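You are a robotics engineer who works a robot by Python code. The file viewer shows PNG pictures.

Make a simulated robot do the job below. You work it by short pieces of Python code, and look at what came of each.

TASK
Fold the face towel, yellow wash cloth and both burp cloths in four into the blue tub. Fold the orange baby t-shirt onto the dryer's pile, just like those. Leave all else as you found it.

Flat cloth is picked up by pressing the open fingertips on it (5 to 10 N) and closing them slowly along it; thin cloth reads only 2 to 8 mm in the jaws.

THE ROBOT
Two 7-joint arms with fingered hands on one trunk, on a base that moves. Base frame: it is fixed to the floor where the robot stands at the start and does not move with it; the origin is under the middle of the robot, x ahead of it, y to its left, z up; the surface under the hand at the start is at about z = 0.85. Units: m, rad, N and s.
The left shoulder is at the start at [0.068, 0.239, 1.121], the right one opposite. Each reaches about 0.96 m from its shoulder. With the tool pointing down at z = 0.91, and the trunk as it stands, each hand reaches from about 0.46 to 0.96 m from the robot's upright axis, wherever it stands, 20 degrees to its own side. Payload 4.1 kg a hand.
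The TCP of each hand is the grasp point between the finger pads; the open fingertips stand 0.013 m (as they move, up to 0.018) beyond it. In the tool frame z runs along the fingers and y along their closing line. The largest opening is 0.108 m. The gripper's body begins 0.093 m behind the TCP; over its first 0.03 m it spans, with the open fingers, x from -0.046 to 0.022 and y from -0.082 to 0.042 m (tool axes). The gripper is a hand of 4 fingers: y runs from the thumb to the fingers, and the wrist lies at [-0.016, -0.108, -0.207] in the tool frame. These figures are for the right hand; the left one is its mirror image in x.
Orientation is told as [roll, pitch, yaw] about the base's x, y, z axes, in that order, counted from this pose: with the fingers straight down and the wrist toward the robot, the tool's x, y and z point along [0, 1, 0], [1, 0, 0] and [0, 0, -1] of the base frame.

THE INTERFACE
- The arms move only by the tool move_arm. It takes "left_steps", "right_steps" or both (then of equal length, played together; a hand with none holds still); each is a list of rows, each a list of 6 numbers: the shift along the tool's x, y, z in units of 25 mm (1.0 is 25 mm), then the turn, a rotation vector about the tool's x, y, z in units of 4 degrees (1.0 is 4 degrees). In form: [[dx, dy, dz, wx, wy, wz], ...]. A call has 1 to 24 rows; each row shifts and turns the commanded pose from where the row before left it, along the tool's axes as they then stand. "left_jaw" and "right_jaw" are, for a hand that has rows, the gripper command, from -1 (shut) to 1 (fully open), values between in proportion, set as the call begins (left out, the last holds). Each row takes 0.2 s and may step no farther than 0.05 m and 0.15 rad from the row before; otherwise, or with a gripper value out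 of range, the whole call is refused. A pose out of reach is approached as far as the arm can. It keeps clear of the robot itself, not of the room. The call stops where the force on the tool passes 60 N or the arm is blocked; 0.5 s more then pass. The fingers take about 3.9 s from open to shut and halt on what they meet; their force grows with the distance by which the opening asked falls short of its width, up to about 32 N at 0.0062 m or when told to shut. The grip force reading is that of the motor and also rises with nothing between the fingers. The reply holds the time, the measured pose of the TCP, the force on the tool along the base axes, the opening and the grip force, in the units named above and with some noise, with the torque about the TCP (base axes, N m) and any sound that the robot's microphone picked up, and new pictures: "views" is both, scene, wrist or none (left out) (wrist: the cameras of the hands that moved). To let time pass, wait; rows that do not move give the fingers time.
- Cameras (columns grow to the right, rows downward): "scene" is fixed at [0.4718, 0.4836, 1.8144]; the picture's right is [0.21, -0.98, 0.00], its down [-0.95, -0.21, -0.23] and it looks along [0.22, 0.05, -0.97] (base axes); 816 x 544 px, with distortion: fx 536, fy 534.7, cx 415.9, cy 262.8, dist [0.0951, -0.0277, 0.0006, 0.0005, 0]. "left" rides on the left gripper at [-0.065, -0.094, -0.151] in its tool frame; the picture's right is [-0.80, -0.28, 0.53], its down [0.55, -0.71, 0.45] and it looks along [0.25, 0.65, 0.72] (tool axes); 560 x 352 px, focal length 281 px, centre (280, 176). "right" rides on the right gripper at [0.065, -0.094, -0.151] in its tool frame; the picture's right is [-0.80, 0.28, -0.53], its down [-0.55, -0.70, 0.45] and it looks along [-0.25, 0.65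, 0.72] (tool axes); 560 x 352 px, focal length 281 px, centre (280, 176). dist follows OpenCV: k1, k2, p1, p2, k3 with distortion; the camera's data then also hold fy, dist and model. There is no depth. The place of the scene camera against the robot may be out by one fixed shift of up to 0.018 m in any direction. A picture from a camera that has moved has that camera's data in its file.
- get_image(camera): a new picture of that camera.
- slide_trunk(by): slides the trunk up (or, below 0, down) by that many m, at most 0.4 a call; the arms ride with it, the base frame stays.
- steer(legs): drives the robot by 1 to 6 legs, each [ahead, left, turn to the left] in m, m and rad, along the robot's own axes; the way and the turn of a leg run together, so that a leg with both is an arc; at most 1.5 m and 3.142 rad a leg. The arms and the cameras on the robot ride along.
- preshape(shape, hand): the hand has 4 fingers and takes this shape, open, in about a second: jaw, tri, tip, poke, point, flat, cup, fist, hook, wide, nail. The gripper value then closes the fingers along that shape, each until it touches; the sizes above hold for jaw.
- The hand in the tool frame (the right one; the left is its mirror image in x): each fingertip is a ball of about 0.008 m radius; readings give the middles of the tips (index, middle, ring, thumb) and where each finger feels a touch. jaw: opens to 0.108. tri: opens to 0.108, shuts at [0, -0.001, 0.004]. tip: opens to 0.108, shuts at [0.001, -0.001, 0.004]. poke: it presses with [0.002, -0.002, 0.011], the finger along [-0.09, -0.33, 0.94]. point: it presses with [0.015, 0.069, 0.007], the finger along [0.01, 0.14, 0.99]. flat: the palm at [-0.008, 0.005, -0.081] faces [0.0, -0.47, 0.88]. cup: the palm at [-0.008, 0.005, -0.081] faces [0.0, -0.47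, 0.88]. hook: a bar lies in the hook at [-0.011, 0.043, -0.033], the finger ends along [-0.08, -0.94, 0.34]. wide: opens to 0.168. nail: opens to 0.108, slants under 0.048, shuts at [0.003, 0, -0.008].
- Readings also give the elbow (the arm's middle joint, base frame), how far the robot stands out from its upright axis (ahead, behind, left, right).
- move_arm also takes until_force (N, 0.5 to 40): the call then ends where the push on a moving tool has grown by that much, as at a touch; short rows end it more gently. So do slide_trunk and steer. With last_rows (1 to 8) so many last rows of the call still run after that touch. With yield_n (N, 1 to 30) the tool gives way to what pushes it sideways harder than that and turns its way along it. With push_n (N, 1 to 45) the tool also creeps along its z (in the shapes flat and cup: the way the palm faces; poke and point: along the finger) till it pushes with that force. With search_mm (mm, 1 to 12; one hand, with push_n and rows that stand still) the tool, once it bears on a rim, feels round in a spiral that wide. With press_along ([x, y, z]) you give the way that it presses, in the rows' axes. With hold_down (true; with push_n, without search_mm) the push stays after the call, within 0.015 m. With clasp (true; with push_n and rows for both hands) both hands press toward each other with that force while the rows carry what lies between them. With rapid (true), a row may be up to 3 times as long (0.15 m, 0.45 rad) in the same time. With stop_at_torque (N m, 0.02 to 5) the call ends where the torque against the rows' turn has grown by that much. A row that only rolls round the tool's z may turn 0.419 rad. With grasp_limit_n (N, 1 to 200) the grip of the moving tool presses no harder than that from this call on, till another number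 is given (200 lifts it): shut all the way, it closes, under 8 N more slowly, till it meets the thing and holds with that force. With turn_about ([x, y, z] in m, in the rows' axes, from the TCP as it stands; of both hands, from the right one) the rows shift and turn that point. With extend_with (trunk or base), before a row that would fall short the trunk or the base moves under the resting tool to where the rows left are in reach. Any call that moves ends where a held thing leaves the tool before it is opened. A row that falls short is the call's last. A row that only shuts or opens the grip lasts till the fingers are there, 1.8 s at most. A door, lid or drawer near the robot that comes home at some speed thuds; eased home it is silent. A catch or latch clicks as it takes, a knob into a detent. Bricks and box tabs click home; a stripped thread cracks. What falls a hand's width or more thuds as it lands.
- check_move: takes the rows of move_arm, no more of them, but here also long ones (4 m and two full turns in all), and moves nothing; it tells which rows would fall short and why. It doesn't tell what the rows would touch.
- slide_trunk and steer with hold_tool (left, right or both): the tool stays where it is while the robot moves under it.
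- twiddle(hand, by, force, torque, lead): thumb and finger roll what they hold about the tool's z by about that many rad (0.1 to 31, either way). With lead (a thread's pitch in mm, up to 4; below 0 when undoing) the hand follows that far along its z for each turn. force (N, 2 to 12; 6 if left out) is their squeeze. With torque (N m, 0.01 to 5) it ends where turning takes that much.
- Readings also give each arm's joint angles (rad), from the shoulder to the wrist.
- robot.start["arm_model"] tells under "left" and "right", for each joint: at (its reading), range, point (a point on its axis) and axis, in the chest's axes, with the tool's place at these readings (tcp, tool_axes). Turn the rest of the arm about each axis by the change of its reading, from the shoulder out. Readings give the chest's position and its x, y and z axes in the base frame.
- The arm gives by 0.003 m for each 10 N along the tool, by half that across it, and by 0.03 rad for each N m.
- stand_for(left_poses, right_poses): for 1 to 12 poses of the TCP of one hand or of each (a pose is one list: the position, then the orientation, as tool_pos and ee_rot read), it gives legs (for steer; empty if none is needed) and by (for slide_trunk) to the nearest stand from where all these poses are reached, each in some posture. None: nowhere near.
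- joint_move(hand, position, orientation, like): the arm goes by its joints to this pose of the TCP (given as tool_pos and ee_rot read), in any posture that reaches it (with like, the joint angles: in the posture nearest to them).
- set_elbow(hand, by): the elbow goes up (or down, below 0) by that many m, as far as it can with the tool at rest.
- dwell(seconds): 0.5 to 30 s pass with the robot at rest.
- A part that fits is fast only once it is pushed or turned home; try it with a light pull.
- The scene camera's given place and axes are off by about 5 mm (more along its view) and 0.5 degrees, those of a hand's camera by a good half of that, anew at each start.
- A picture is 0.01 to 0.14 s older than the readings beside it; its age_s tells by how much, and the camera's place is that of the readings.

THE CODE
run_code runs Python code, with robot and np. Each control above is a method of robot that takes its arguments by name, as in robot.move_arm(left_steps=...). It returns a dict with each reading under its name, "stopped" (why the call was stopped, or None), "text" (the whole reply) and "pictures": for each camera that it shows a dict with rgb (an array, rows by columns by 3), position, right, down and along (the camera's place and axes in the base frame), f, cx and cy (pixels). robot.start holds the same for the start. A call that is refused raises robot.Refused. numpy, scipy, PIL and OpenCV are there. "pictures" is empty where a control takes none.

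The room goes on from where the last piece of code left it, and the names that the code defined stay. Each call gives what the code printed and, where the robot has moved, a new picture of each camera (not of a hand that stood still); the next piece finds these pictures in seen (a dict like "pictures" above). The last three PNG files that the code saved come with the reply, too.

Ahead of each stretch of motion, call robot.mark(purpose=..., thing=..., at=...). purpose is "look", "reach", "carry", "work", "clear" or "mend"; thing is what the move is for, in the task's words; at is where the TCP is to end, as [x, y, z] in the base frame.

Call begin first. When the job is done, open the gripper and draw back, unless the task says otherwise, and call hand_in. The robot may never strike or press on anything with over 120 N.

Request:
begin()

```text
The code runs in /workdir/runs/start0.
clock: 0.0
left_tool_pos: [0.4453, 0.5062, 1.0788]
left_ee_rot: [0.003, 0.005, 0.002]
left_ft_force: [0.0, 0.0, 0.0]
left_wrist_torque: [0.0, 0.0, 0.0]
left_width: 0.1076
left_grip_force: 0.0
left_shape: jaw
left_fingertips: [[-0.0087, 0.0614, 0.0049], [0.0102, 0.062, 0.0031], [0.0281, 0.0621, -0.0001], [0.0068, -0.0606, 0.0017]]
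left_joint angles: [-0.08, 1.414, 0.705, 2.283, 1.475, -1.627, 0.585]
left_elbow: [0.08, 0.621, 1.08]
right_tool_pos: [0.6529, 0.0839, 1.1011]
right_ee_rot: [0.0, 0.002, -0.002]
right_ft_force: [0.0, 0.0, 0.0]
right_wrist_torque: [0.0, 0.0, 0.0]
right_width: 0.108
right_grip_force: 0.0
right_shape: jaw
right_fingertips: [[0.0091, 0.0615, 0.0033], [-0.0104, 0.0627, 0.0038], [-0.0279, 0.0622, -0.0001], [-0.0068, -0.0606, 0.0022]]
right_joint angles: [1.864, 0.536, -1.23, 1.33, -1.861, 1.506, -1.95]
right_elbow: [0.451, -0.253, 1.28]
trunk travel left (down, up): [-0.628, 0.312]
robot x, y, heading: [-0.0006, 0.0007, 0.0]
stands out: [0.74, 0.29, 0.7, 0.32]
chest position: [0.0039, 0.0025, 1.121]
chest axes: [[1.0, 0.0, -0.0034], [0.0, 1.0, -0.0022], [0.0034, 0.0022, 1.0]]
at 0 s; pictures: scene, right, left
```

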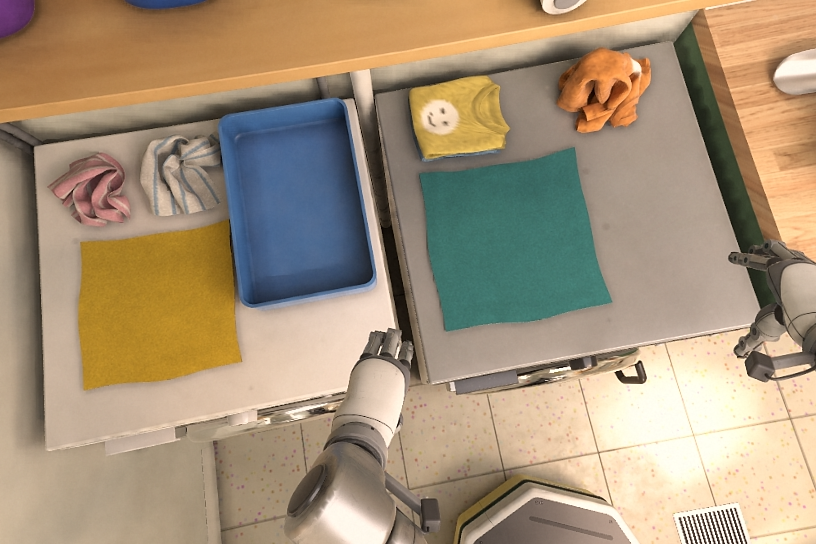

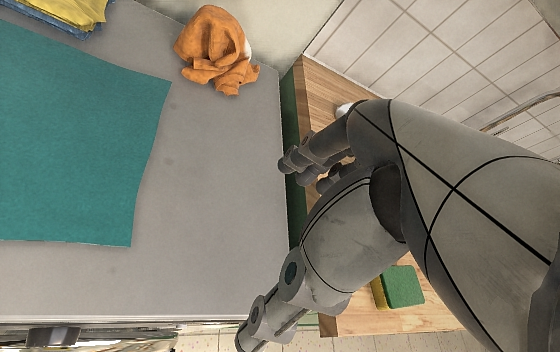

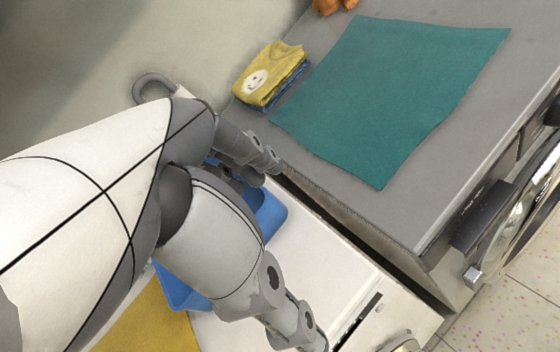

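```python
import cv2, json
from PIL import Image
print(robot.start.keys())
for k,v in robot.start['pictures'].items():
    print(k,{a:(b if a!='rgb' else b.shape) for a,b in v.items()})
print(robot.start['arm_model'])
S0=robot.start['pictures']['scene']
im=Image.fromarray(S0['rgb'])
im.crop((380,20,700,200)).resize((1280,720),Image.LANCZOS).save('a.png')
im.crop((20,80,400,420)).resize((1140,1020),Image.LANCZOS).save('b.png')
Image.fromarray(robot.start['pictures']['left']['rgb']).crop((200,0,400,140)).resize((1200,840),Image.LANCZOS).save('c.png')
```

```text
dict_keys(['stopped', 'text', 'clock', 'left_tool_pos', 'left_ee_rot', 'left_ft_force', 'left_wrist_torque', 'left_width', 'left_grip_force', 'left_shape', 'left_fingertips', 'left_joint angles', 'left_elbow', 'right_tool_pos', 'right_ee_rot', 'right_ft_force', 'right_wrist_torque', 'right_width', 'right_grip_force', 'right_shape', 'right_fingertips', 'right_joint angles', 'right_elbow', 'trunk travel left (down, up)', 'robot x, y, heading', 'stands out', 'chest position', 'chest axes', 'pictures', 'arm_model'])
scene {'position': array([0.4718, 0.4836, 1.8144]), 'right': array([ 0.2132, -0.977 ,  0.    ]), 'down': array([-0.9516, -0.2076, -0.2267]), 'along': array([ 0.2215,  0.0483, -0.974 ]), 'f': 536.0, 'cx': 415.9, 'cy': 262.8, 'fy': 534.7, 'dist': array([ 0.0951, -0.0277,  0.0006,  0.0005,  0.    ]), 'model': 'radial', 'age_s': 0.103, 'rgb': (544, 816, 3)}
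right {'position': array([0.5604, 0.1494, 1.2528]), 'right': array([ 0.2832, -0.7985,  0.5313]), 'down': array([-0.7068, -0.5482, -0.4471]), 'along': array([ 0.6481, -0.2489, -0.7197]), 'f': 280.8, 'cx': 280.0, 'cy': 176.0, 'age_s': 0.083, 'rgb': (352, 560, 3)}
left {'position': array([0.3523, 0.4411, 1.2298]), 'right': array([-0.2847, -0.7956, -0.5347]), 'down': array([-0.7084,  0.5504, -0.4417]), 'along': array([ 0.6458,  0.253 , -0.7204]), 'f': 280.8, 'cx': 280.0, 'cy': 176.0, 'age_s': 0.106, 'rgb': (352, 560, 3)}
{'left': {'at': [-0.07994, 1.41302, 0.70546, 2.28202, 1.47498, -1.62595, 0.58434], 'range': [[-1.15192, 2.96706], [-0.40143, 2.56563], [-2.56563, 2.56563], [0.03491, 2.51327], [-2.86234, 2.86234], [-2.00713, 2.00713], [-3.00197, 3.00197]], 'point': [[0.0661, 0.1631, 0.0009], [0.0644, 0.2367, 0.0011], [0.0604, 0.3501, -0.0165], [0.0764, 0.6186, -0.0393], [0.1588, 0.586, 0.0263], [0.3292, 0.5158, 0.1702], [0.3624, 0.5162, 0.1263]], 'axis': [[0.001, -0.9547, -0.2977], [0.9971, 0.0238, -0.0729], [0.0348, -0.9875, 0.1536], [0.5944, -0.1031, -0.7975], [-0.6313, 0.5545, -0.5422], [-0.4389, -0.8319, -0.3396], [-0.6036, -0.007, 0.7973]], 'slides': [False, False, False, False, False, False, False], 'tcp': [0.4379, 0.5014, -0.0366], 'tool_axes': [[-0.0011, 1.0, 0.008], [1.0, 0.0011, 0.0023], [0.0022, 0.008, -1.0]]}, 'right': {'at': [1.86401, 0.53582, -1.23098, 1.32907, -1.86087, 1.50587, -1.94918], 'range': [[-1.15192, 2.96706], [-0.40143, 2.56563], [-2.56563, 2.56563], [0.03491, 2.51327], [-2.86234, 2.86234], [-2.00713, 2.00713], [-3.00197, 3.00197]], 'point': [[0.0661, -0.1682, 0.0002], [0.0869, -0.2335, 0.0269], [0.1937, -0.2497, 0.066], [0.4464, -0.2563, 0.1603], [0.5092, -0.1702, 0.1886], [0.5359, 0.062, 0.1914], [0.5693, 0.0622, 0.1477]], 'axis': [[-0.001, -0.956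, 0.2934], [0.2922, -0.2809, -0.9142], [0.9297, -0.1408, 0.3405], [-0.3503, -0.0516, 0.9352], [0.3333, 0.9263, 0.176], [-0.7386, 0.3725, -0.5619], [0.6064, 0.0029, -0.7952]], 'slides': [False, False, False, False, False, False, False], 'tcp': [0.6453, 0.079, -0.0148], 'tool_axes': [[0.0009, 1.0, 0.0043], [1.0, -0.0009, 0.0057], [0.0057, 0.0043, -1.0]]}}
at 0 s; pictures: a.png, b.png, c.png
```

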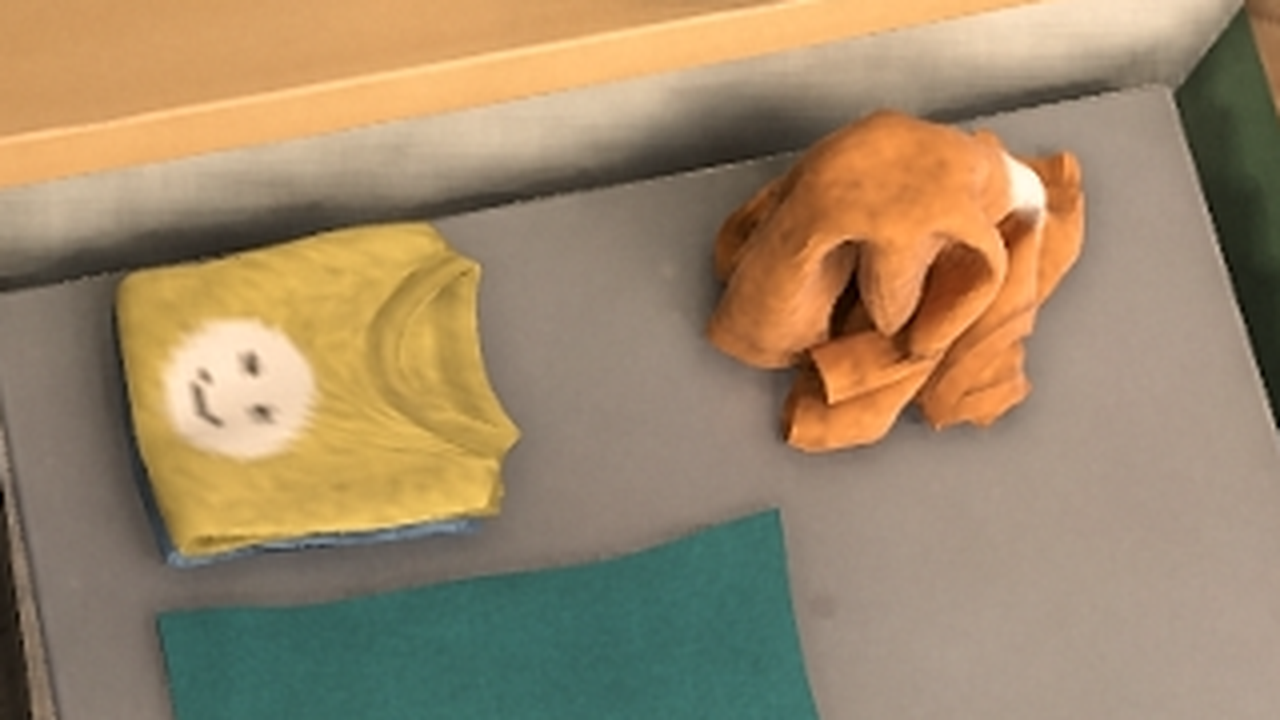

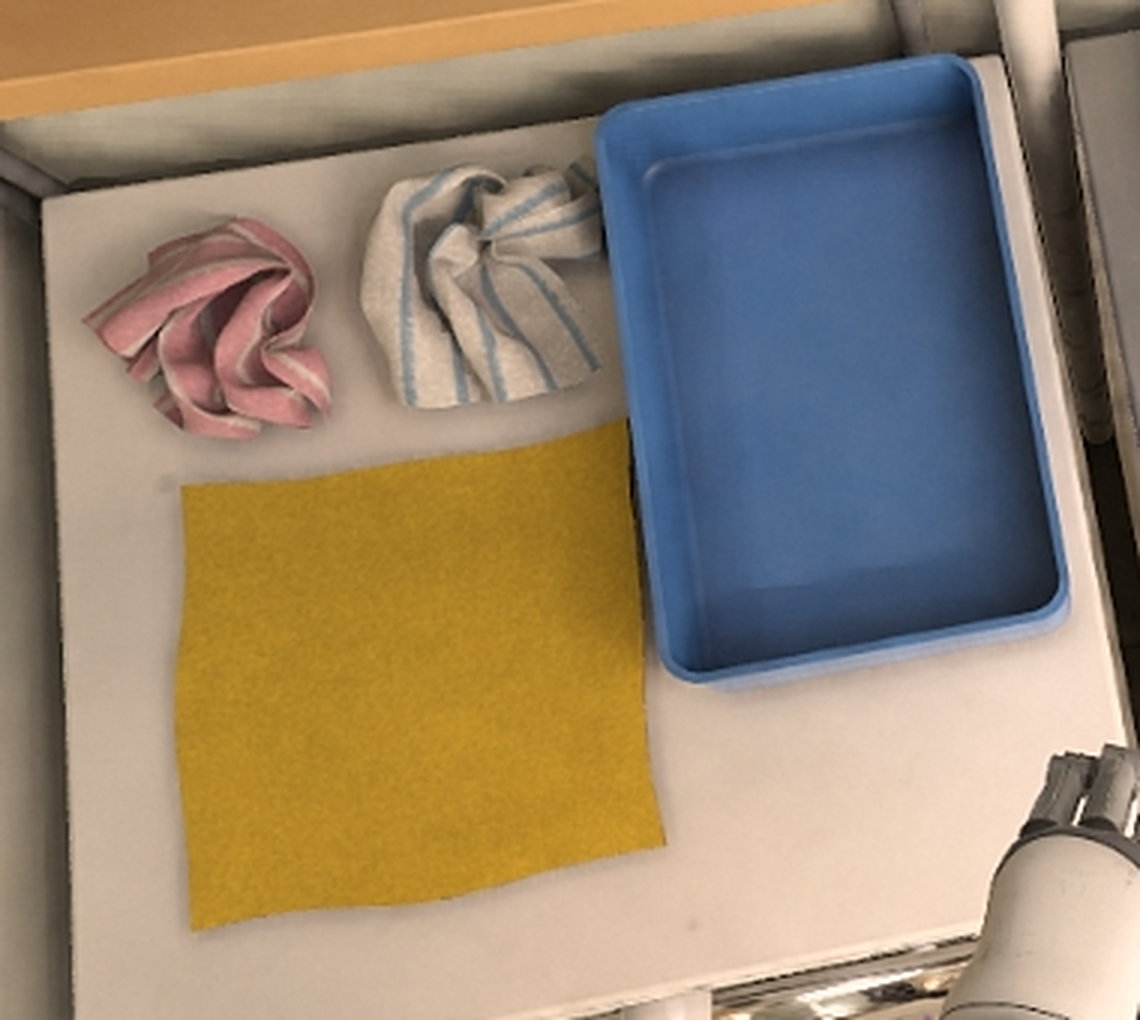

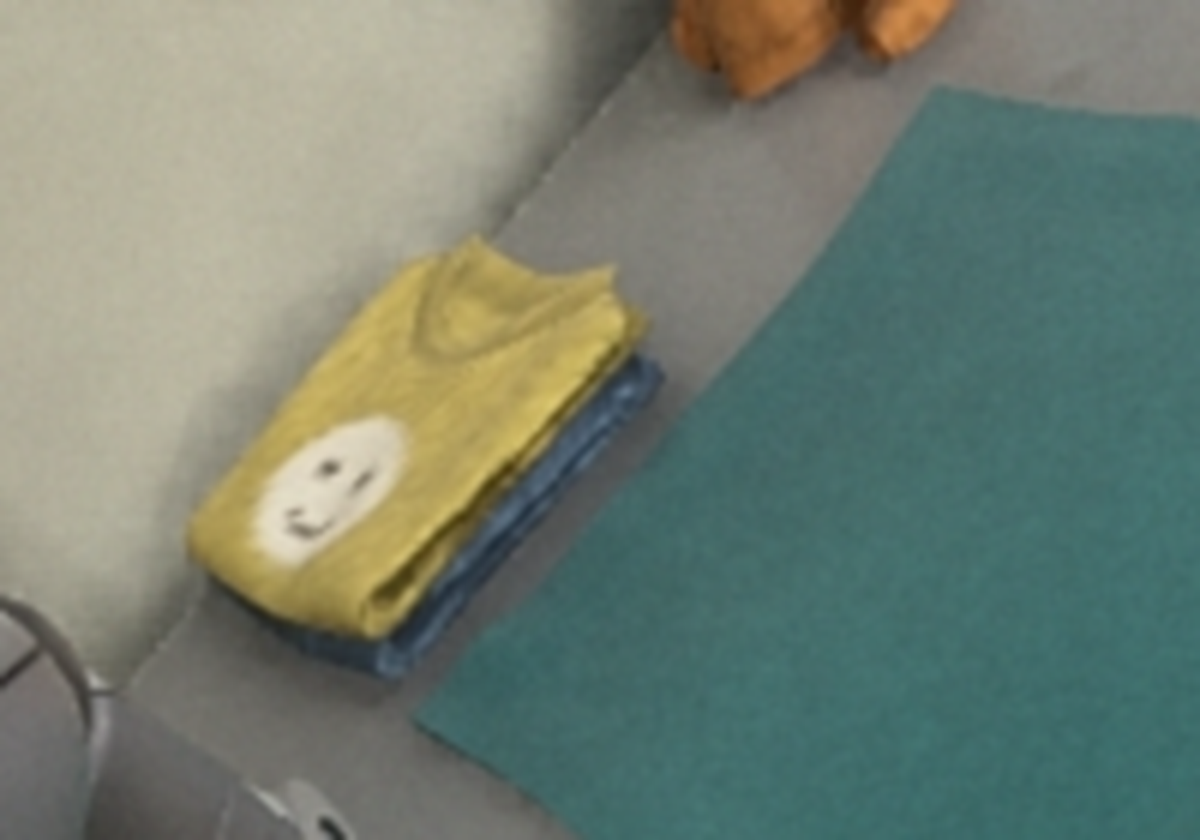

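```python
from scipy.spatial.transform import Rotation as Rot
from PIL import ImageDraw
def Kd(c):
    K=np.array([[c['f'],0,c['cx']],[0,c.get('fy',c['f']),c['cy']],[0,0,1.]])
    return K,np.array(c.get('dist',np.zeros(5)),float)
def camR(c):
    R=np.array([c['right'],c['down'],c['along']],float)
    u,s,vt=np.linalg.svd(R); return u@vt
def ray(c,u,v):
    K,d=Kd(c)
    p=cv2.undistortPoints(np.array([[[u,v]]],float),K,d)[0,0]
    r=camR(c).T@np.array([p[0],p[1],1]); return r/np.linalg.norm(r)
def px2w(c,u,v,z=0.85):
    r=ray(c,u,v); o=np.array(c['position']); return o+r*(z-o[2])/r[2]
def w2px(c,P):
    K,d=Kd(c); P=np.array(P,float).reshape(-1,3)
    Q=(P-np.array(c['position']))@camR(c).T
    x=Q[:,0]/Q[:,2]; y=Q[:,1]/Q[:,2]; r2=x*x+y*y
    f=1+d[0]*r2+d[1]*r2**2+d[4]*r2**3
    xd=x*f+2*d[2]*x*y+d[3]*(r2+2*x*x); yd=y*f+d[2]*(r2+2*y*y)+2*d[3]*x*y
    o=np.stack([K[0,0]*xd+K[0,2],K[1,1]*yd+K[1,2]],1); o[Q[:,2]<=0]=-1e4
    return o
def tri(obs):
    A=np.zeros((3,3));b=np.zeros(3)
    for c,u,v in obs:
        r=ray(c,u,v);M=np.eye(3)-np.outer(r,r);A+=M;b+=M@np.array(c['position'])
    P=np.linalg.solve(A,b)
    return P,[float(np.linalg.norm(np.cross(P-np.array(c['position']),ray(c,u,v)))) for c,u,v in obs]
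def topmap(c,x0,x1,y0,y1,z=0.85,res=0.001,grid=0.05,fn=None,marks=()):
    H=int(round((x1-x0)/res));W=int(round((y1-y0)/res))
    xs=x1-np.arange(H)*res; ys=y1-np.arange(W)*res
    X,Y=np.meshgrid(xs,ys,indexing='ij')
    p=w2px(c,np.stack([X,Y,np.full_like(X,z)],-1)).astype(np.float32).reshape(H,W,2)
    o=cv2.remap(c['rgb'],p[...,0],p[...,1],cv2.INTER_CUBIC)
    im=Image.fromarray(o); d=ImageDraw.Draw(im,'RGBA')
    if grid:
        for x in np.arange(np.ceil(x0/grid-1e-6)*grid,x1,grid):
            r=(x1-x)/res; d.line([(0,r),(W,r)],fill=(255,255,255,60)); d.text((2,r-11),'%.2f'%x,fill=(255,0,0,255))
        for y in np.arange(np.ceil(y0/grid-1e-6)*grid,y1,grid):
            q=(y1-y)/res; d.line([(q,0),(q,H)],fill=(255,255,255,60)); d.text((q+2,2),'%.2f'%y,fill=(255,0,0,255))
    for m in marks:
        q=(y1-m[1])/res; r=(x1-m[0])/res; d.ellipse([q-4,r-4,q+4,r+4],outline=(255,0,255,255),width=2)
    if fn: im.save(fn)
    return im
np.set_printoptions(precision=4,suppress=True,linewidth=150)
topmap(S0,0.35,1.25,-0.25,1.35,fn='a.png')
L0=robot.start['pictures']['left'];R0=robot.start['pictures']['right']
print(tri([(S0,574.5,147.5),(L0,356,14.5),(R0,171,81)]))
print(tri([(S0,612,302),(L0,511,28),(R0,131,246.5)]))
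print(tri([(S0,419.5,173.5),(L0,269.5,120)]))
print(tri([(S0,445,331),(L0,381,191)]))
print(tri([(S0,510,129),(L0,302,44.5)]))
print(tri([(S0,439.5,117),(L0,255,81.5)]))
```

```text
(array([0.9749, 0.2753, 0.8433]), [0.009097467225453158, 0.01165420260185885, 0.005510661394372896])
(array([0.685 , 0.1622, 0.8425]), [0.01449178692096534, 0.010841639735264122, 0.006361924154197761])
(array([0.8749, 0.5594, 0.8278]), [0.004832116384222644, 0.004832116384222522])
(array([0.5859, 0.4457, 0.7962]), [0.00637371355966325, 0.0063737135596632355])
(array([0.9856, 0.4037, 0.8613]), [0.007021780583759476, 0.00702178058375944])
(array([0.9796, 0.5423, 0.8677]), [0.0055463153276505296, 0.005546315327650695])
at 0 s; pictures: a.png
```

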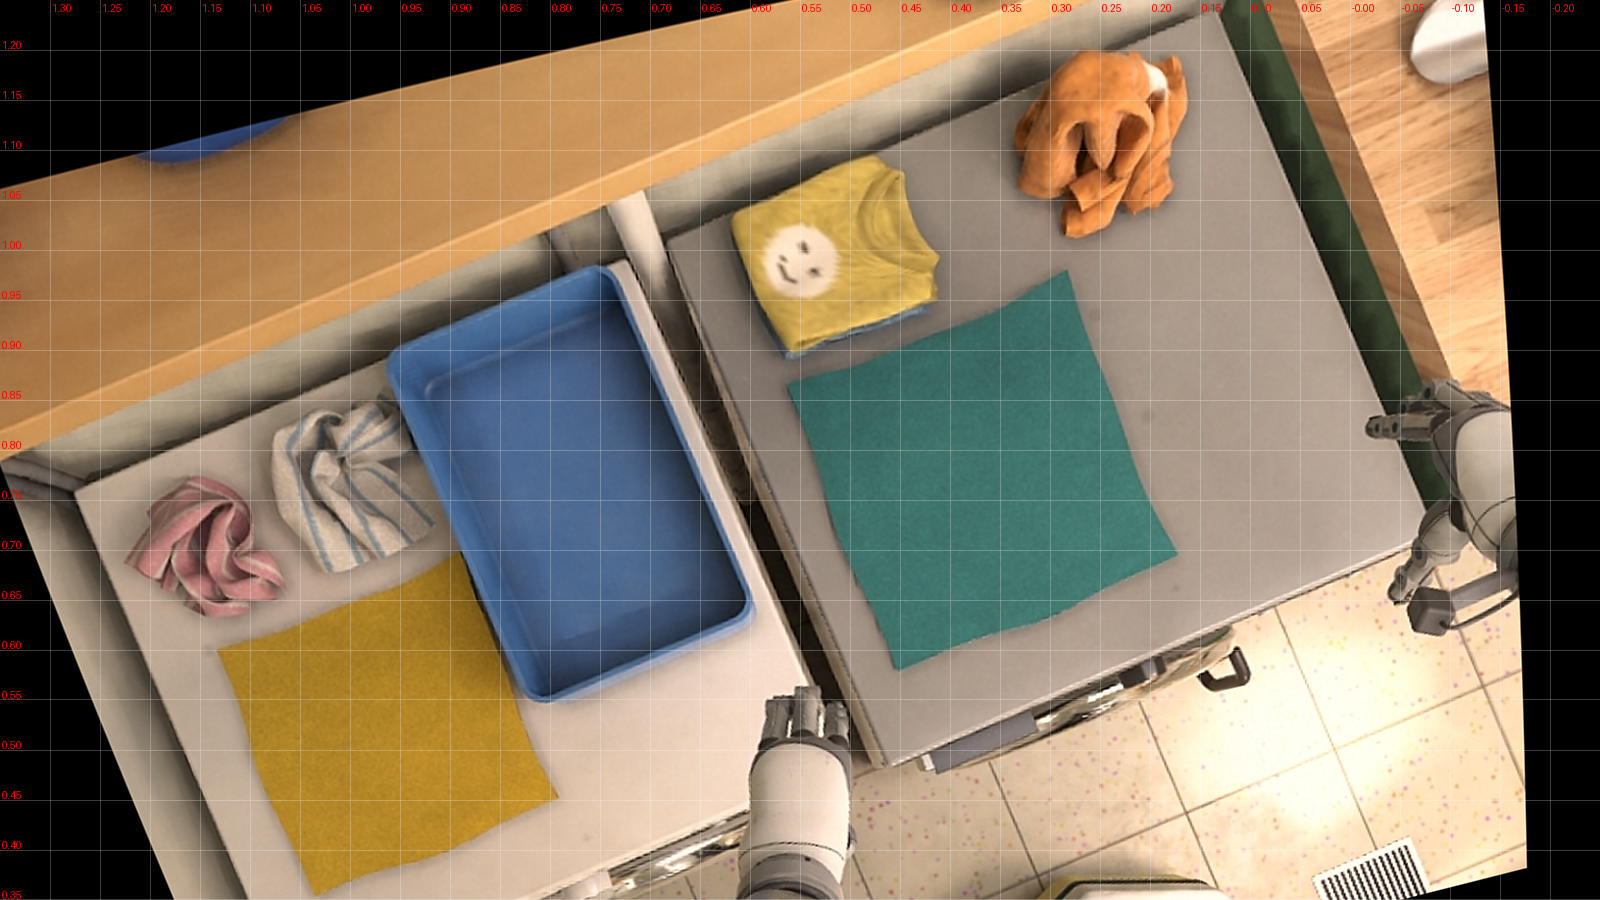

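```python
R_REF=np.array([[0,1,0],[1,0,0],[0,0,-1.]]).T  # columns tool axes
def rpy2R(e): return Rot.from_euler('xyz',e).as_matrix()@R_REF
def R2rpy(R): return Rot.from_matrix(R@R_REF.T).as_euler('xyz')
st=robot.start
def tips(st,h):
    R=rpy2R(st[h+'_ee_rot']); return np.array(st[h+'_tool_pos'])+np.array(st[h+'_fingertips'])@R.T
for h in ['left','right']:
    print(h,tips(st,h),w2px(S0,tips(st,h)))
im=Image.fromarray(S0['rgb']).crop((700,220,816,400)).resize((116*6,180*6),Image.LANCZOS);d=ImageDraw.Draw(im)
for p in w2px(S0,tips(st,'right')):
    x=(p[0]+.5-700)*6;y=(p[1]+.5-220)*6;d.ellipse([x-5,y-5,x+5,y+5],outline='red')
im.save('a.png')
for nm,c,pts in [('S',S0,[(574.5,147.5),(612,302),(419.5,173.5),(445,331)]),('L',L0,[(356,14.5),(511,28),(269.5,120),(381,191)]),('R',R0,[(171,81),(131,246.5)])]:
    print(nm,[px2w(c,*p,0.852)[:2] for p in pts])
print(tri([(L0,356,14.5),(R0,171,81)]),tri([(L0,511,28),(R0,131,246.5)]))
topmap(L0,0.35,1.25,-0.25,1.0,fn='b.png');topmap(R0,0.35,1.25,-0.25,1.0,fn='c.png')
```

```text
left [[0.5067 0.4976 1.0736]
 [0.5073 0.5165 1.0754]
 [0.5073 0.5344 1.0787]
 [0.3847 0.5129 1.0774]] [[411.2787 359.6934]
 [397.7512 356.1853]
 [384.7777 353.1369]
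 [379.365  451.3795]]
right [[0.7144 0.0929 1.0977]
 [0.7156 0.0734 1.0972]
 [0.715  0.0559 1.1011]
 [0.5923 0.0772 1.099 ]] [[742.6573 272.4891]
 [758.1119 274.8307]
 [774.1661 277.4219]
 [748.9218 366.5549]]
S [array([0.9778, 0.2829]), array([0.695 , 0.1731]), array([0.8639, 0.5621]), array([0.5792, 0.4538])]
L [array([0.9559, 0.2687]), array([0.6721, 0.1594]), array([0.8445, 0.5478]), array([0.5563, 0.4396])]
R [array([0.9626, 0.2769]), array([0.6757, 0.1628])]
(array([0.9509, 0.2723, 0.859 ]), [0.003694872788330954, 0.0036948727883308256]) (array([0.6732, 0.1613, 0.8534]), [0.002399330053226867, 0.0023993300532266964])
at 0 s; pictures: a.png, b.png, c.png
```

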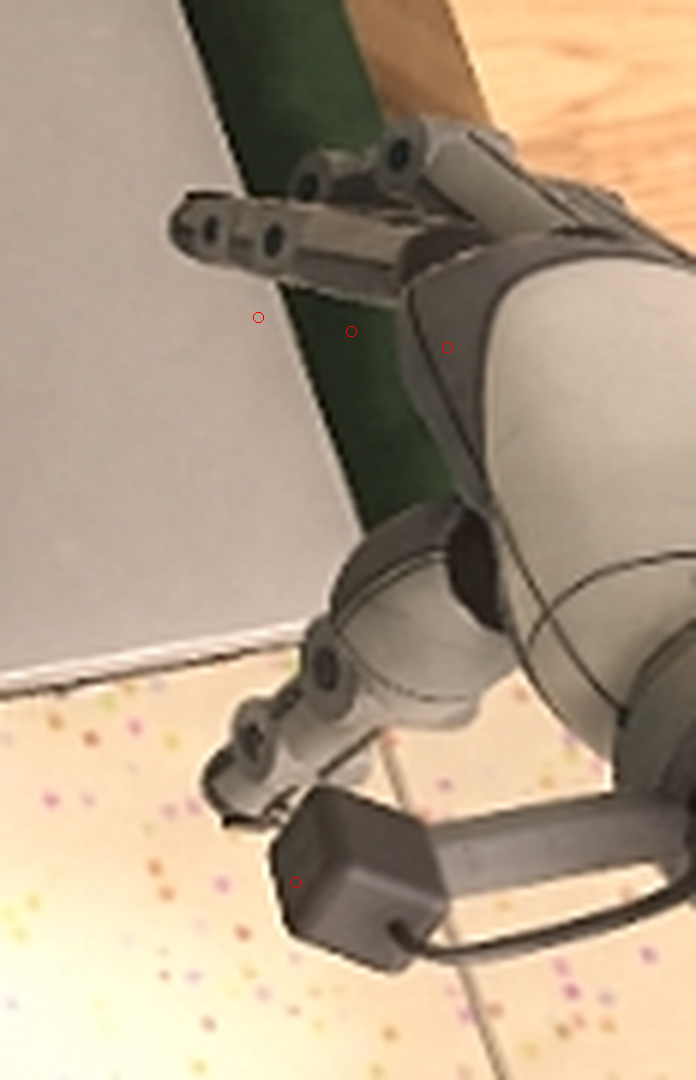

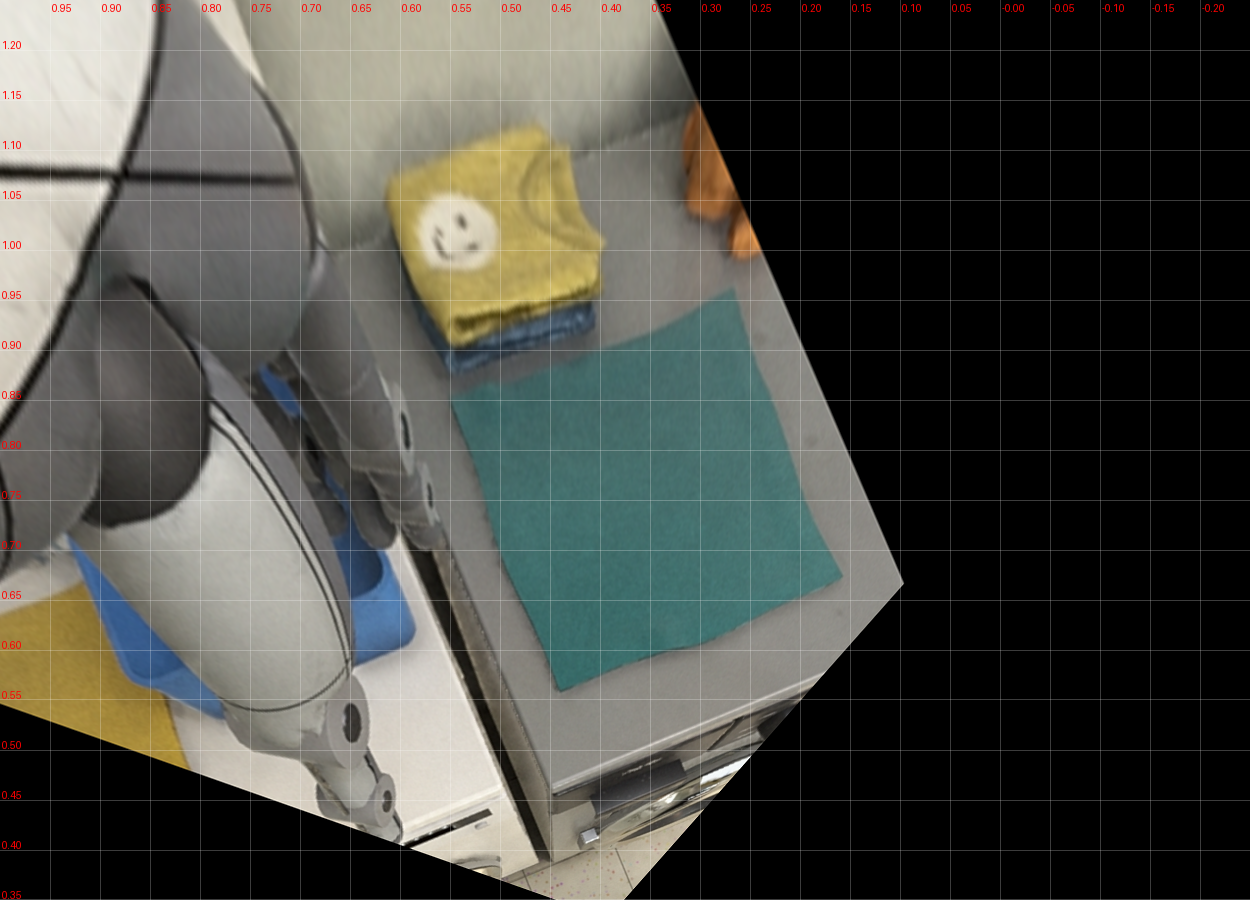

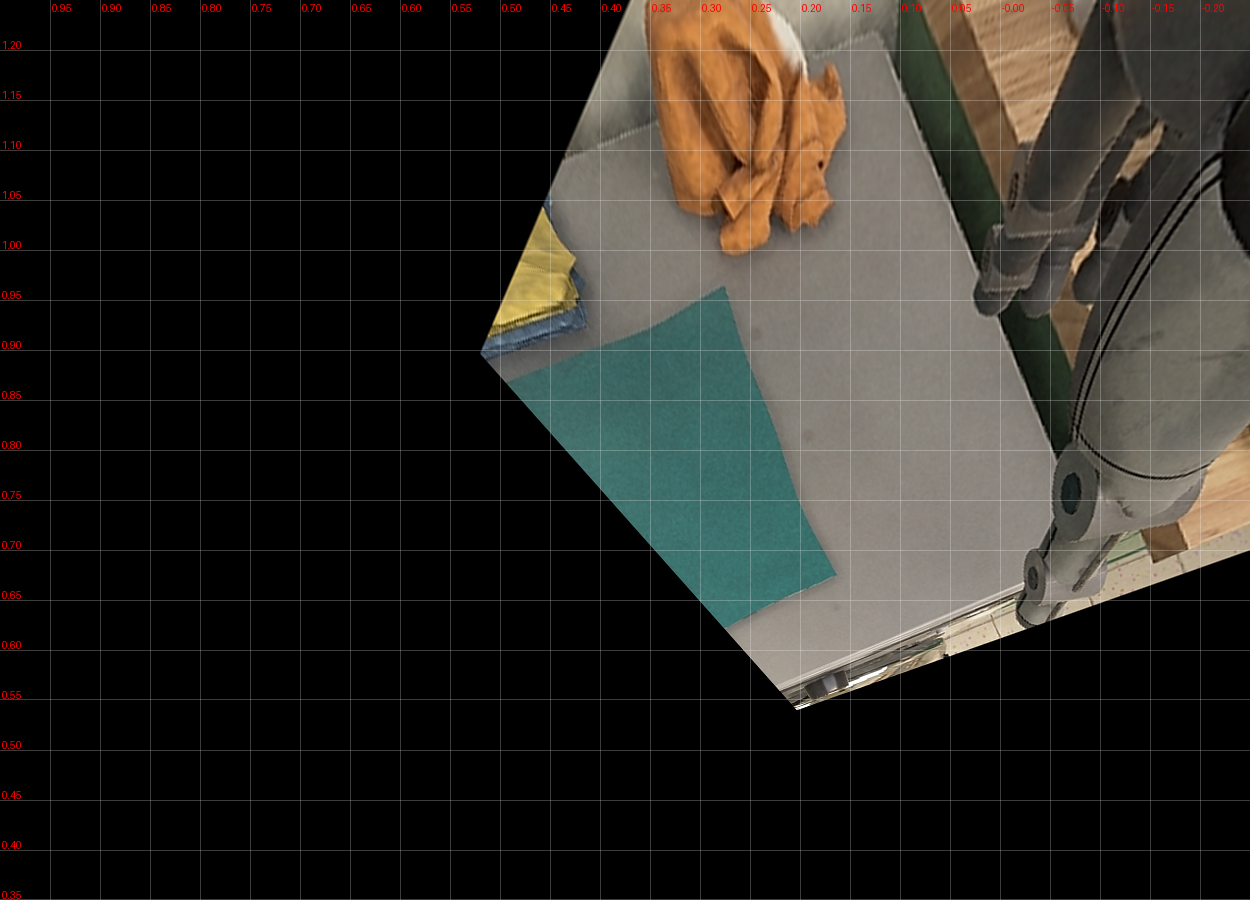

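```python
from scipy.optimize import least_squares
def adj(c,p):
    c=dict(c); dR=Rot.from_rotvec(p[3:6]).as_matrix()
    c['position']=np.array(c['position'])+p[:3]
    for k in ['right','down','along']: c[k]=dR@np.array(c[k])
    return c
feat=[[(S0,574.5,147.5),(L0,356,14.5),(R0,171,81)],[(S0,612,302),(L0,511,28),(R0,131,246.5)],[(S0,419.5,173.5),(L0,269.5,120)],[(S0,445,331),(L0,381,191)],[(S0,672.5,41.5),(R0,278.5,69)]]
tp=tips(st,'right')
def res(p):
    S=adj(S0,p[:6]);r=[]
    for f in feat:
        a=px2w(S,f[0][1],f[0][2],p[6])
        for c,u,v in f[1:]: r+=list((px2w(c,u,v,p[6])-a)[:2]/0.004)
    r+=list((w2px(S,tp[0])[0]-[733,257.5])/1.5)+list((w2px(S,tp[3])[0]-[739.5,350.5])/1.5)
    r+=list(p[:3]/0.012)+list(p[3:6]/0.006)+[(p[6]-0.852)/0.004]
    return r
o=least_squares(res,np.r_[np.zeros(6),0.852]);print(o.x,o.fun)
SC=o.x[:6]
def scene(c=None):
    if c is None:
        c=robot.get_image(camera='scene'); c=c['pictures']['scene'] if 'pictures' in c else c
    return adj(c,SC)
S=scene(S0)
A=px2w(S,431,384.5);B=px2w(S,752,326);C=px2w(S,672.5,41.5);D=px2w(S,377,92);E=px2w(S,35,146);F=px2w(S,47,449)
print(A,B,C,D,E,F)
print([np.degrees(np.arctan2(*(q-p)[[0,1]]*[1,-1])) for p,q in [(A,B),(D,C),(E,C),(F,B)]])
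```

```text
[-0.0189 -0.0089  0.0032 -0.0033  0.0018  0.0025  0.8528] [-1.0428 -0.6555  0.7668  1.2568 -1.1107 -0.1553 -0.085   0.5379 -0.0574 -0.8837 -0.7616 -0.5911  1.2051  0.3113  0.4912  0.1916 -0.3793 -0.4357
 -1.5777 -0.7392  0.268  -0.5493  0.2982  0.4122  0.2034]
[0.4625 0.447  0.85  ] [ 0.6872 -0.0787  0.85  ] [1.2214 0.1212 0.85  ] [0.9939 0.6703 0.85  ] [0.7365 1.2631 0.85  ] [0.2321 1.0452 0.85  ]
[np.float64(23.142872802833963), np.float64(22.505847214997623), np.float64(23.010190781054977), np.float64(22.04728465254441)]
at 0 s; pictures: none, as the robot has not moved
```

```python
TH=np.radians(22.8); RZ=Rot.from_euler('z',TH).as_matrix()
def W(p): return RZ@np.array(p,float)      # room -> base
def Q(p): return RZ.T@np.array(p,float)    # base -> room
def roomcam(c):
    c=dict(c)
    for k in ['position','right','down','along']: c[k]=Q(c[k])
    return c
def rs(c=None): return roomcam(scene(c))
SR=rs(S0)
topmap(SR,0.3,1.35,-0.55,1.05,fn='a.png')
AM=robot.start['arm_model']
def fk(h,q,full=False):
    m=AM[h];R=np.eye(3);t=np.zeros(3);pts=[];axs=[]
    for i in range(7):
        p=np.array(m['point'][i]);a=np.array(m['axis'][i]);a=a/np.linalg.norm(a)
        pts.append(R@p+t);axs.append(R@a)
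        Ri=Rot.from_rotvec(a*(q[i]-m['at'][i])).as_matrix()
        t=R@(p-Ri@p)+t;R=R@Ri
    P=R@np.array(m['tcp'])+t;T=R@np.array(m['tool_axes']).T
    return (P,T,np.array(pts),np.array(axs)) if full else (P,T)
print(fk('left',st['left_joint angles'])[0]@np.array(st['chest axes'])+st['chest position'])
for nm,pts in [('teal',[(574.5,147.5),(612,302),(419.5,173.5),(445,331)]),('yellow',[(80,242),(229,219),(241.5,361),(83.5,390)])]:
    print(nm,[px2w(SR,*p,0.852)[:2] for p in pts])
import inspect
print([m for m in dir(robot) if not m.startswith('_')])
```

```text
[0.4414 0.5036 1.0817]
teal [array([ 0.9894, -0.1214]), array([ 0.6853, -0.1142]), array([0.9917, 0.1811]), array([0.6866, 0.1908])]
yellow [array([0.9664, 0.8095]), array([0.9645, 0.5467]), array([0.7003, 0.5518]), array([0.7026, 0.8138])]
['Refused', 'start']
at 0 s; pictures: a.png
```

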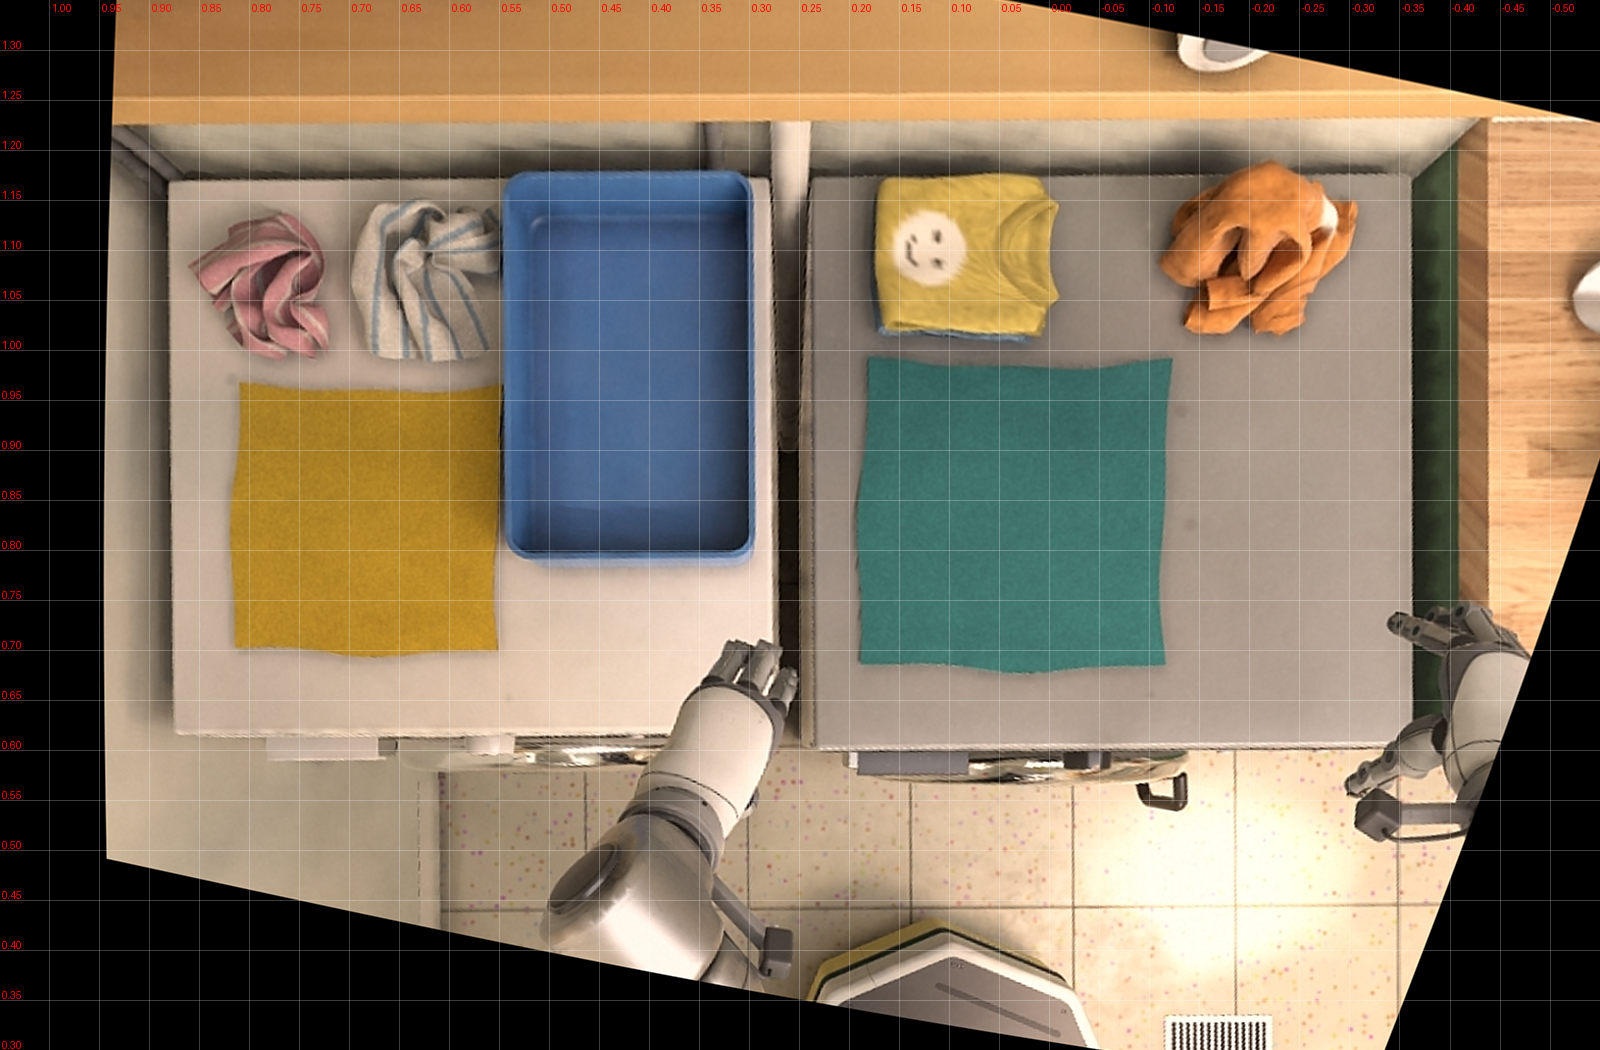

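```python
def ori(yaw=0,pitch=0,roll=0):
    # room frame; pitch>0: fingers point forward (wrist back and lower); roll>0: wrist leans to the right
    return Rot.from_euler('ZYX',[yaw,-pitch,roll],degrees=True).as_matrix()@R_REF
def chest(stand):
    a,b,hd,z=stand;R=Rot.from_euler('z',hd,degrees=True).as_matrix()
    return np.array([a,b,z])+R@np.array([0.008,0.004,-0.003]),R
def ik(h,P,T,stand,q0,it=80):
    c,R=chest(stand);Pc=R.T@(np.array(P)-c);Tc=R.T@T
    rg=np.array(AM[h]['range']);q=np.array(q0,float)
    for i in range(it):
        p,t,pts,axs=fk(h,q,True)
        e=np.r_[Pc-p,0.3*Rot.from_matrix(Tc@t.T).as_rotvec()]
        if np.linalg.norm(e)<2e-4:break
        J=np.r_[np.cross(axs,p-pts).T,0.3*axs.T]
        dq=J.T@np.linalg.solve(J@J.T+1e-3*np.eye(6),e)
        dq*=min(1,0.3/np.abs(dq).max())
        q=np.clip(q+dq,rg[:,0]+0.05,rg[:,1]-0.05)
    return q,np.linalg.norm(e),pts@R.T+c
q0={'left':st['left_joint angles'],'right':st['right_joint angles']}
for stand in [(0.16,0.08,-22.8,1.121),(0.16,0.08,-22.8,1.27),(0.16,0.12,-15,1.27),(0.16,0.1,0,1.27)]:
    print(stand)
    for h,P,y in [('left',(0.97,-0.1,0.865),-45),('left',(0.97,0.17,0.865),-45),('right',(0.70,-0.1,0.865),45),('right',(0.70,0.17,0.865),45),('left',(0.70,0.17,0.865),-25),('right',(0.97,0.06,0.865),25),('left',(0.97,0.17,0.865),-25)]:
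        q,e,pts=ik(h,P,ori(y),stand,q0[h]);print(h,P,y,round(e,4),np.round(q,2),np.round(pts[3],2))
```

```text
(0.16, 0.08, -22.8, 1.121)
left (0.97, -0.1, 0.865) -45 0.0002 [ 1.09  0.62 -0.87  1.36  0.92 -1.14  0.47] [0.7  0.26 1.01]
left (0.97, 0.17, 0.865) -45 0.0 [ 0.7   1.08 -0.54  1.68  1.16 -1.13  0.19] [0.64 0.47 1.01]
right (0.7, -0.1, 0.865) 45 0.0521 [ 1.45  0.75 -1.46  1.66 -1.57  0.72 -2.95] [ 0.43 -0.44  1.14]
right (0.7, 0.17, 0.865) 45 0.0001 [ 1.57  0.14 -1.35  1.42 -1.9   0.9  -2.64] [ 0.54 -0.23  1.12]
left (0.7, 0.17, 0.865) -25 0.0824 [ 0.18  0.97 -0.32  2.46  0.59 -1.69  0.97] [0.52 0.52 0.91]
right (0.97, 0.06, 0.865) 25 0.1624 [ 1.59 -0.22 -0.97  0.08 -1.7   0.81 -2.95] [ 0.53 -0.1   1.1 ]
left (0.97, 0.17, 0.865) -25 0.0 [ 0.69  1.07 -0.59  1.76  0.88 -1.21  0.65] [0.64 0.47 1.  ]
(0.16, 0.08, -22.8, 1.27)
left (0.97, -0.1, 0.865) -45 0.0001 [ 0.94  0.49 -0.92  1.14  0.8  -0.9   0.4 ] [0.67 0.24 1.09]
left (0.97, 0.17, 0.865) -45 0.0002 [ 0.55  0.9  -0.57  1.51  1.   -0.94  0.07] [0.62 0.44 1.08]
right (0.7, -0.1, 0.865) 45 0.0485 [ 1.46  0.59 -1.86  1.5  -1.57  0.32 -2.95] [ 0.47 -0.4   1.26]
right (0.7, 0.17, 0.865) 45 0.0001 [ 1.41  0.03 -1.56  1.26 -2.04  0.69 -2.62] [ 0.53 -0.21  1.19]
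left (0.7, 0.17, 0.865) -25 0.0001 [-0.02  0.86 -0.55  2.37  0.21 -1.33  0.89] [0.45 0.52 1.01]
right (0.97, 0.06, 0.865) 25 0.2274 [ 1.41 -0.31 -0.92  0.08 -1.69  0.62 -2.95] [ 0.52 -0.08  1.19]
left (0.97, 0.17, 0.865) -25 0.0001 [ 0.52  0.87 -0.6   1.57  0.67 -1.01  0.58] [0.61 0.44 1.07]
(0.16, 0.12, -15, 1.27)
left (0.97, -0.1, 0.865) -45 0.0001 [ 1.16  0.17 -1.04  0.72  0.95 -0.78  0.25] [0.64 0.2  1.13]
left (0.97, 0.17, 0.865) -45 0.0 [ 0.78  0.71 -0.77  1.36  0.97 -0.92  0.1 ] [0.62 0.45 1.09]
right (0.7, -0.1, 0.865) 45 0.0408 [ 1.48  0.82 -1.99  1.61 -1.57  0.2  -2.95] [ 0.48 -0.38  1.29]
right (0.7, 0.17, 0.865) 45 0.0 [ 1.35  0.29 -1.55  1.48 -2.15  0.72 -2.49] [ 0.56 -0.22  1.2 ]
left (0.7, 0.17, 0.865) -25 0.0001 [ 0.3   0.78 -0.84  2.27  0.21 -1.39  0.98] [0.48 0.54 1.  ]
right (0.97, 0.06, 0.865) 25 0.176 [ 1.31 -0.05 -1.13  0.17 -1.62  0.64 -2.95] [ 0.56 -0.09  1.16]
left (0.97, 0.17, 0.865) -25 0.0 [ 0.75  0.68 -0.8   1.42  0.65 -1.    0.61] [0.61 0.44 1.07]
(0.16, 0.1, 0, 1.27)
left (0.97, -0.1, 0.865) -45 0.0358 [ 1.4  -0.22 -1.51  0.26  1.64 -0.57 -0.05] [0.59 0.18 1.18]
left (0.97, 0.17, 0.865) -45 0.0001 [ 1.04  0.39 -0.95  1.01  1.12 -0.86 -0.11] [0.59 0.4  1.11]
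right (0.7, -0.1, 0.865) 45 0.0001 [ 1.15  1.18 -1.62  1.83 -1.98  0.41 -2.8 ] [ 0.5  -0.43  1.26]
right (0.7, 0.17, 0.865) 45 0.0001 [ 1.29  0.55 -1.53  1.7  -2.33  0.82 -2.21] [ 0.62 -0.22  1.2 ]
left (0.7, 0.17, 0.865) -25 0.0 [ 0.54  0.62 -1.03  2.12  0.3  -1.33  0.9 ] [0.45 0.52 1.  ]
right (0.97, 0.06, 0.865) 25 0.0188 [ 1.27  0.42 -1.46  0.7  -1.64  0.6  -2.95] [ 0.62 -0.18  1.18]
left (0.97, 0.17, 0.865) -25 0.0 [ 0.99  0.39 -0.99  1.11  0.76 -0.9   0.47] [0.58 0.4  1.1 ]
at 0 s; pictures: none, as the robot has not moved
```

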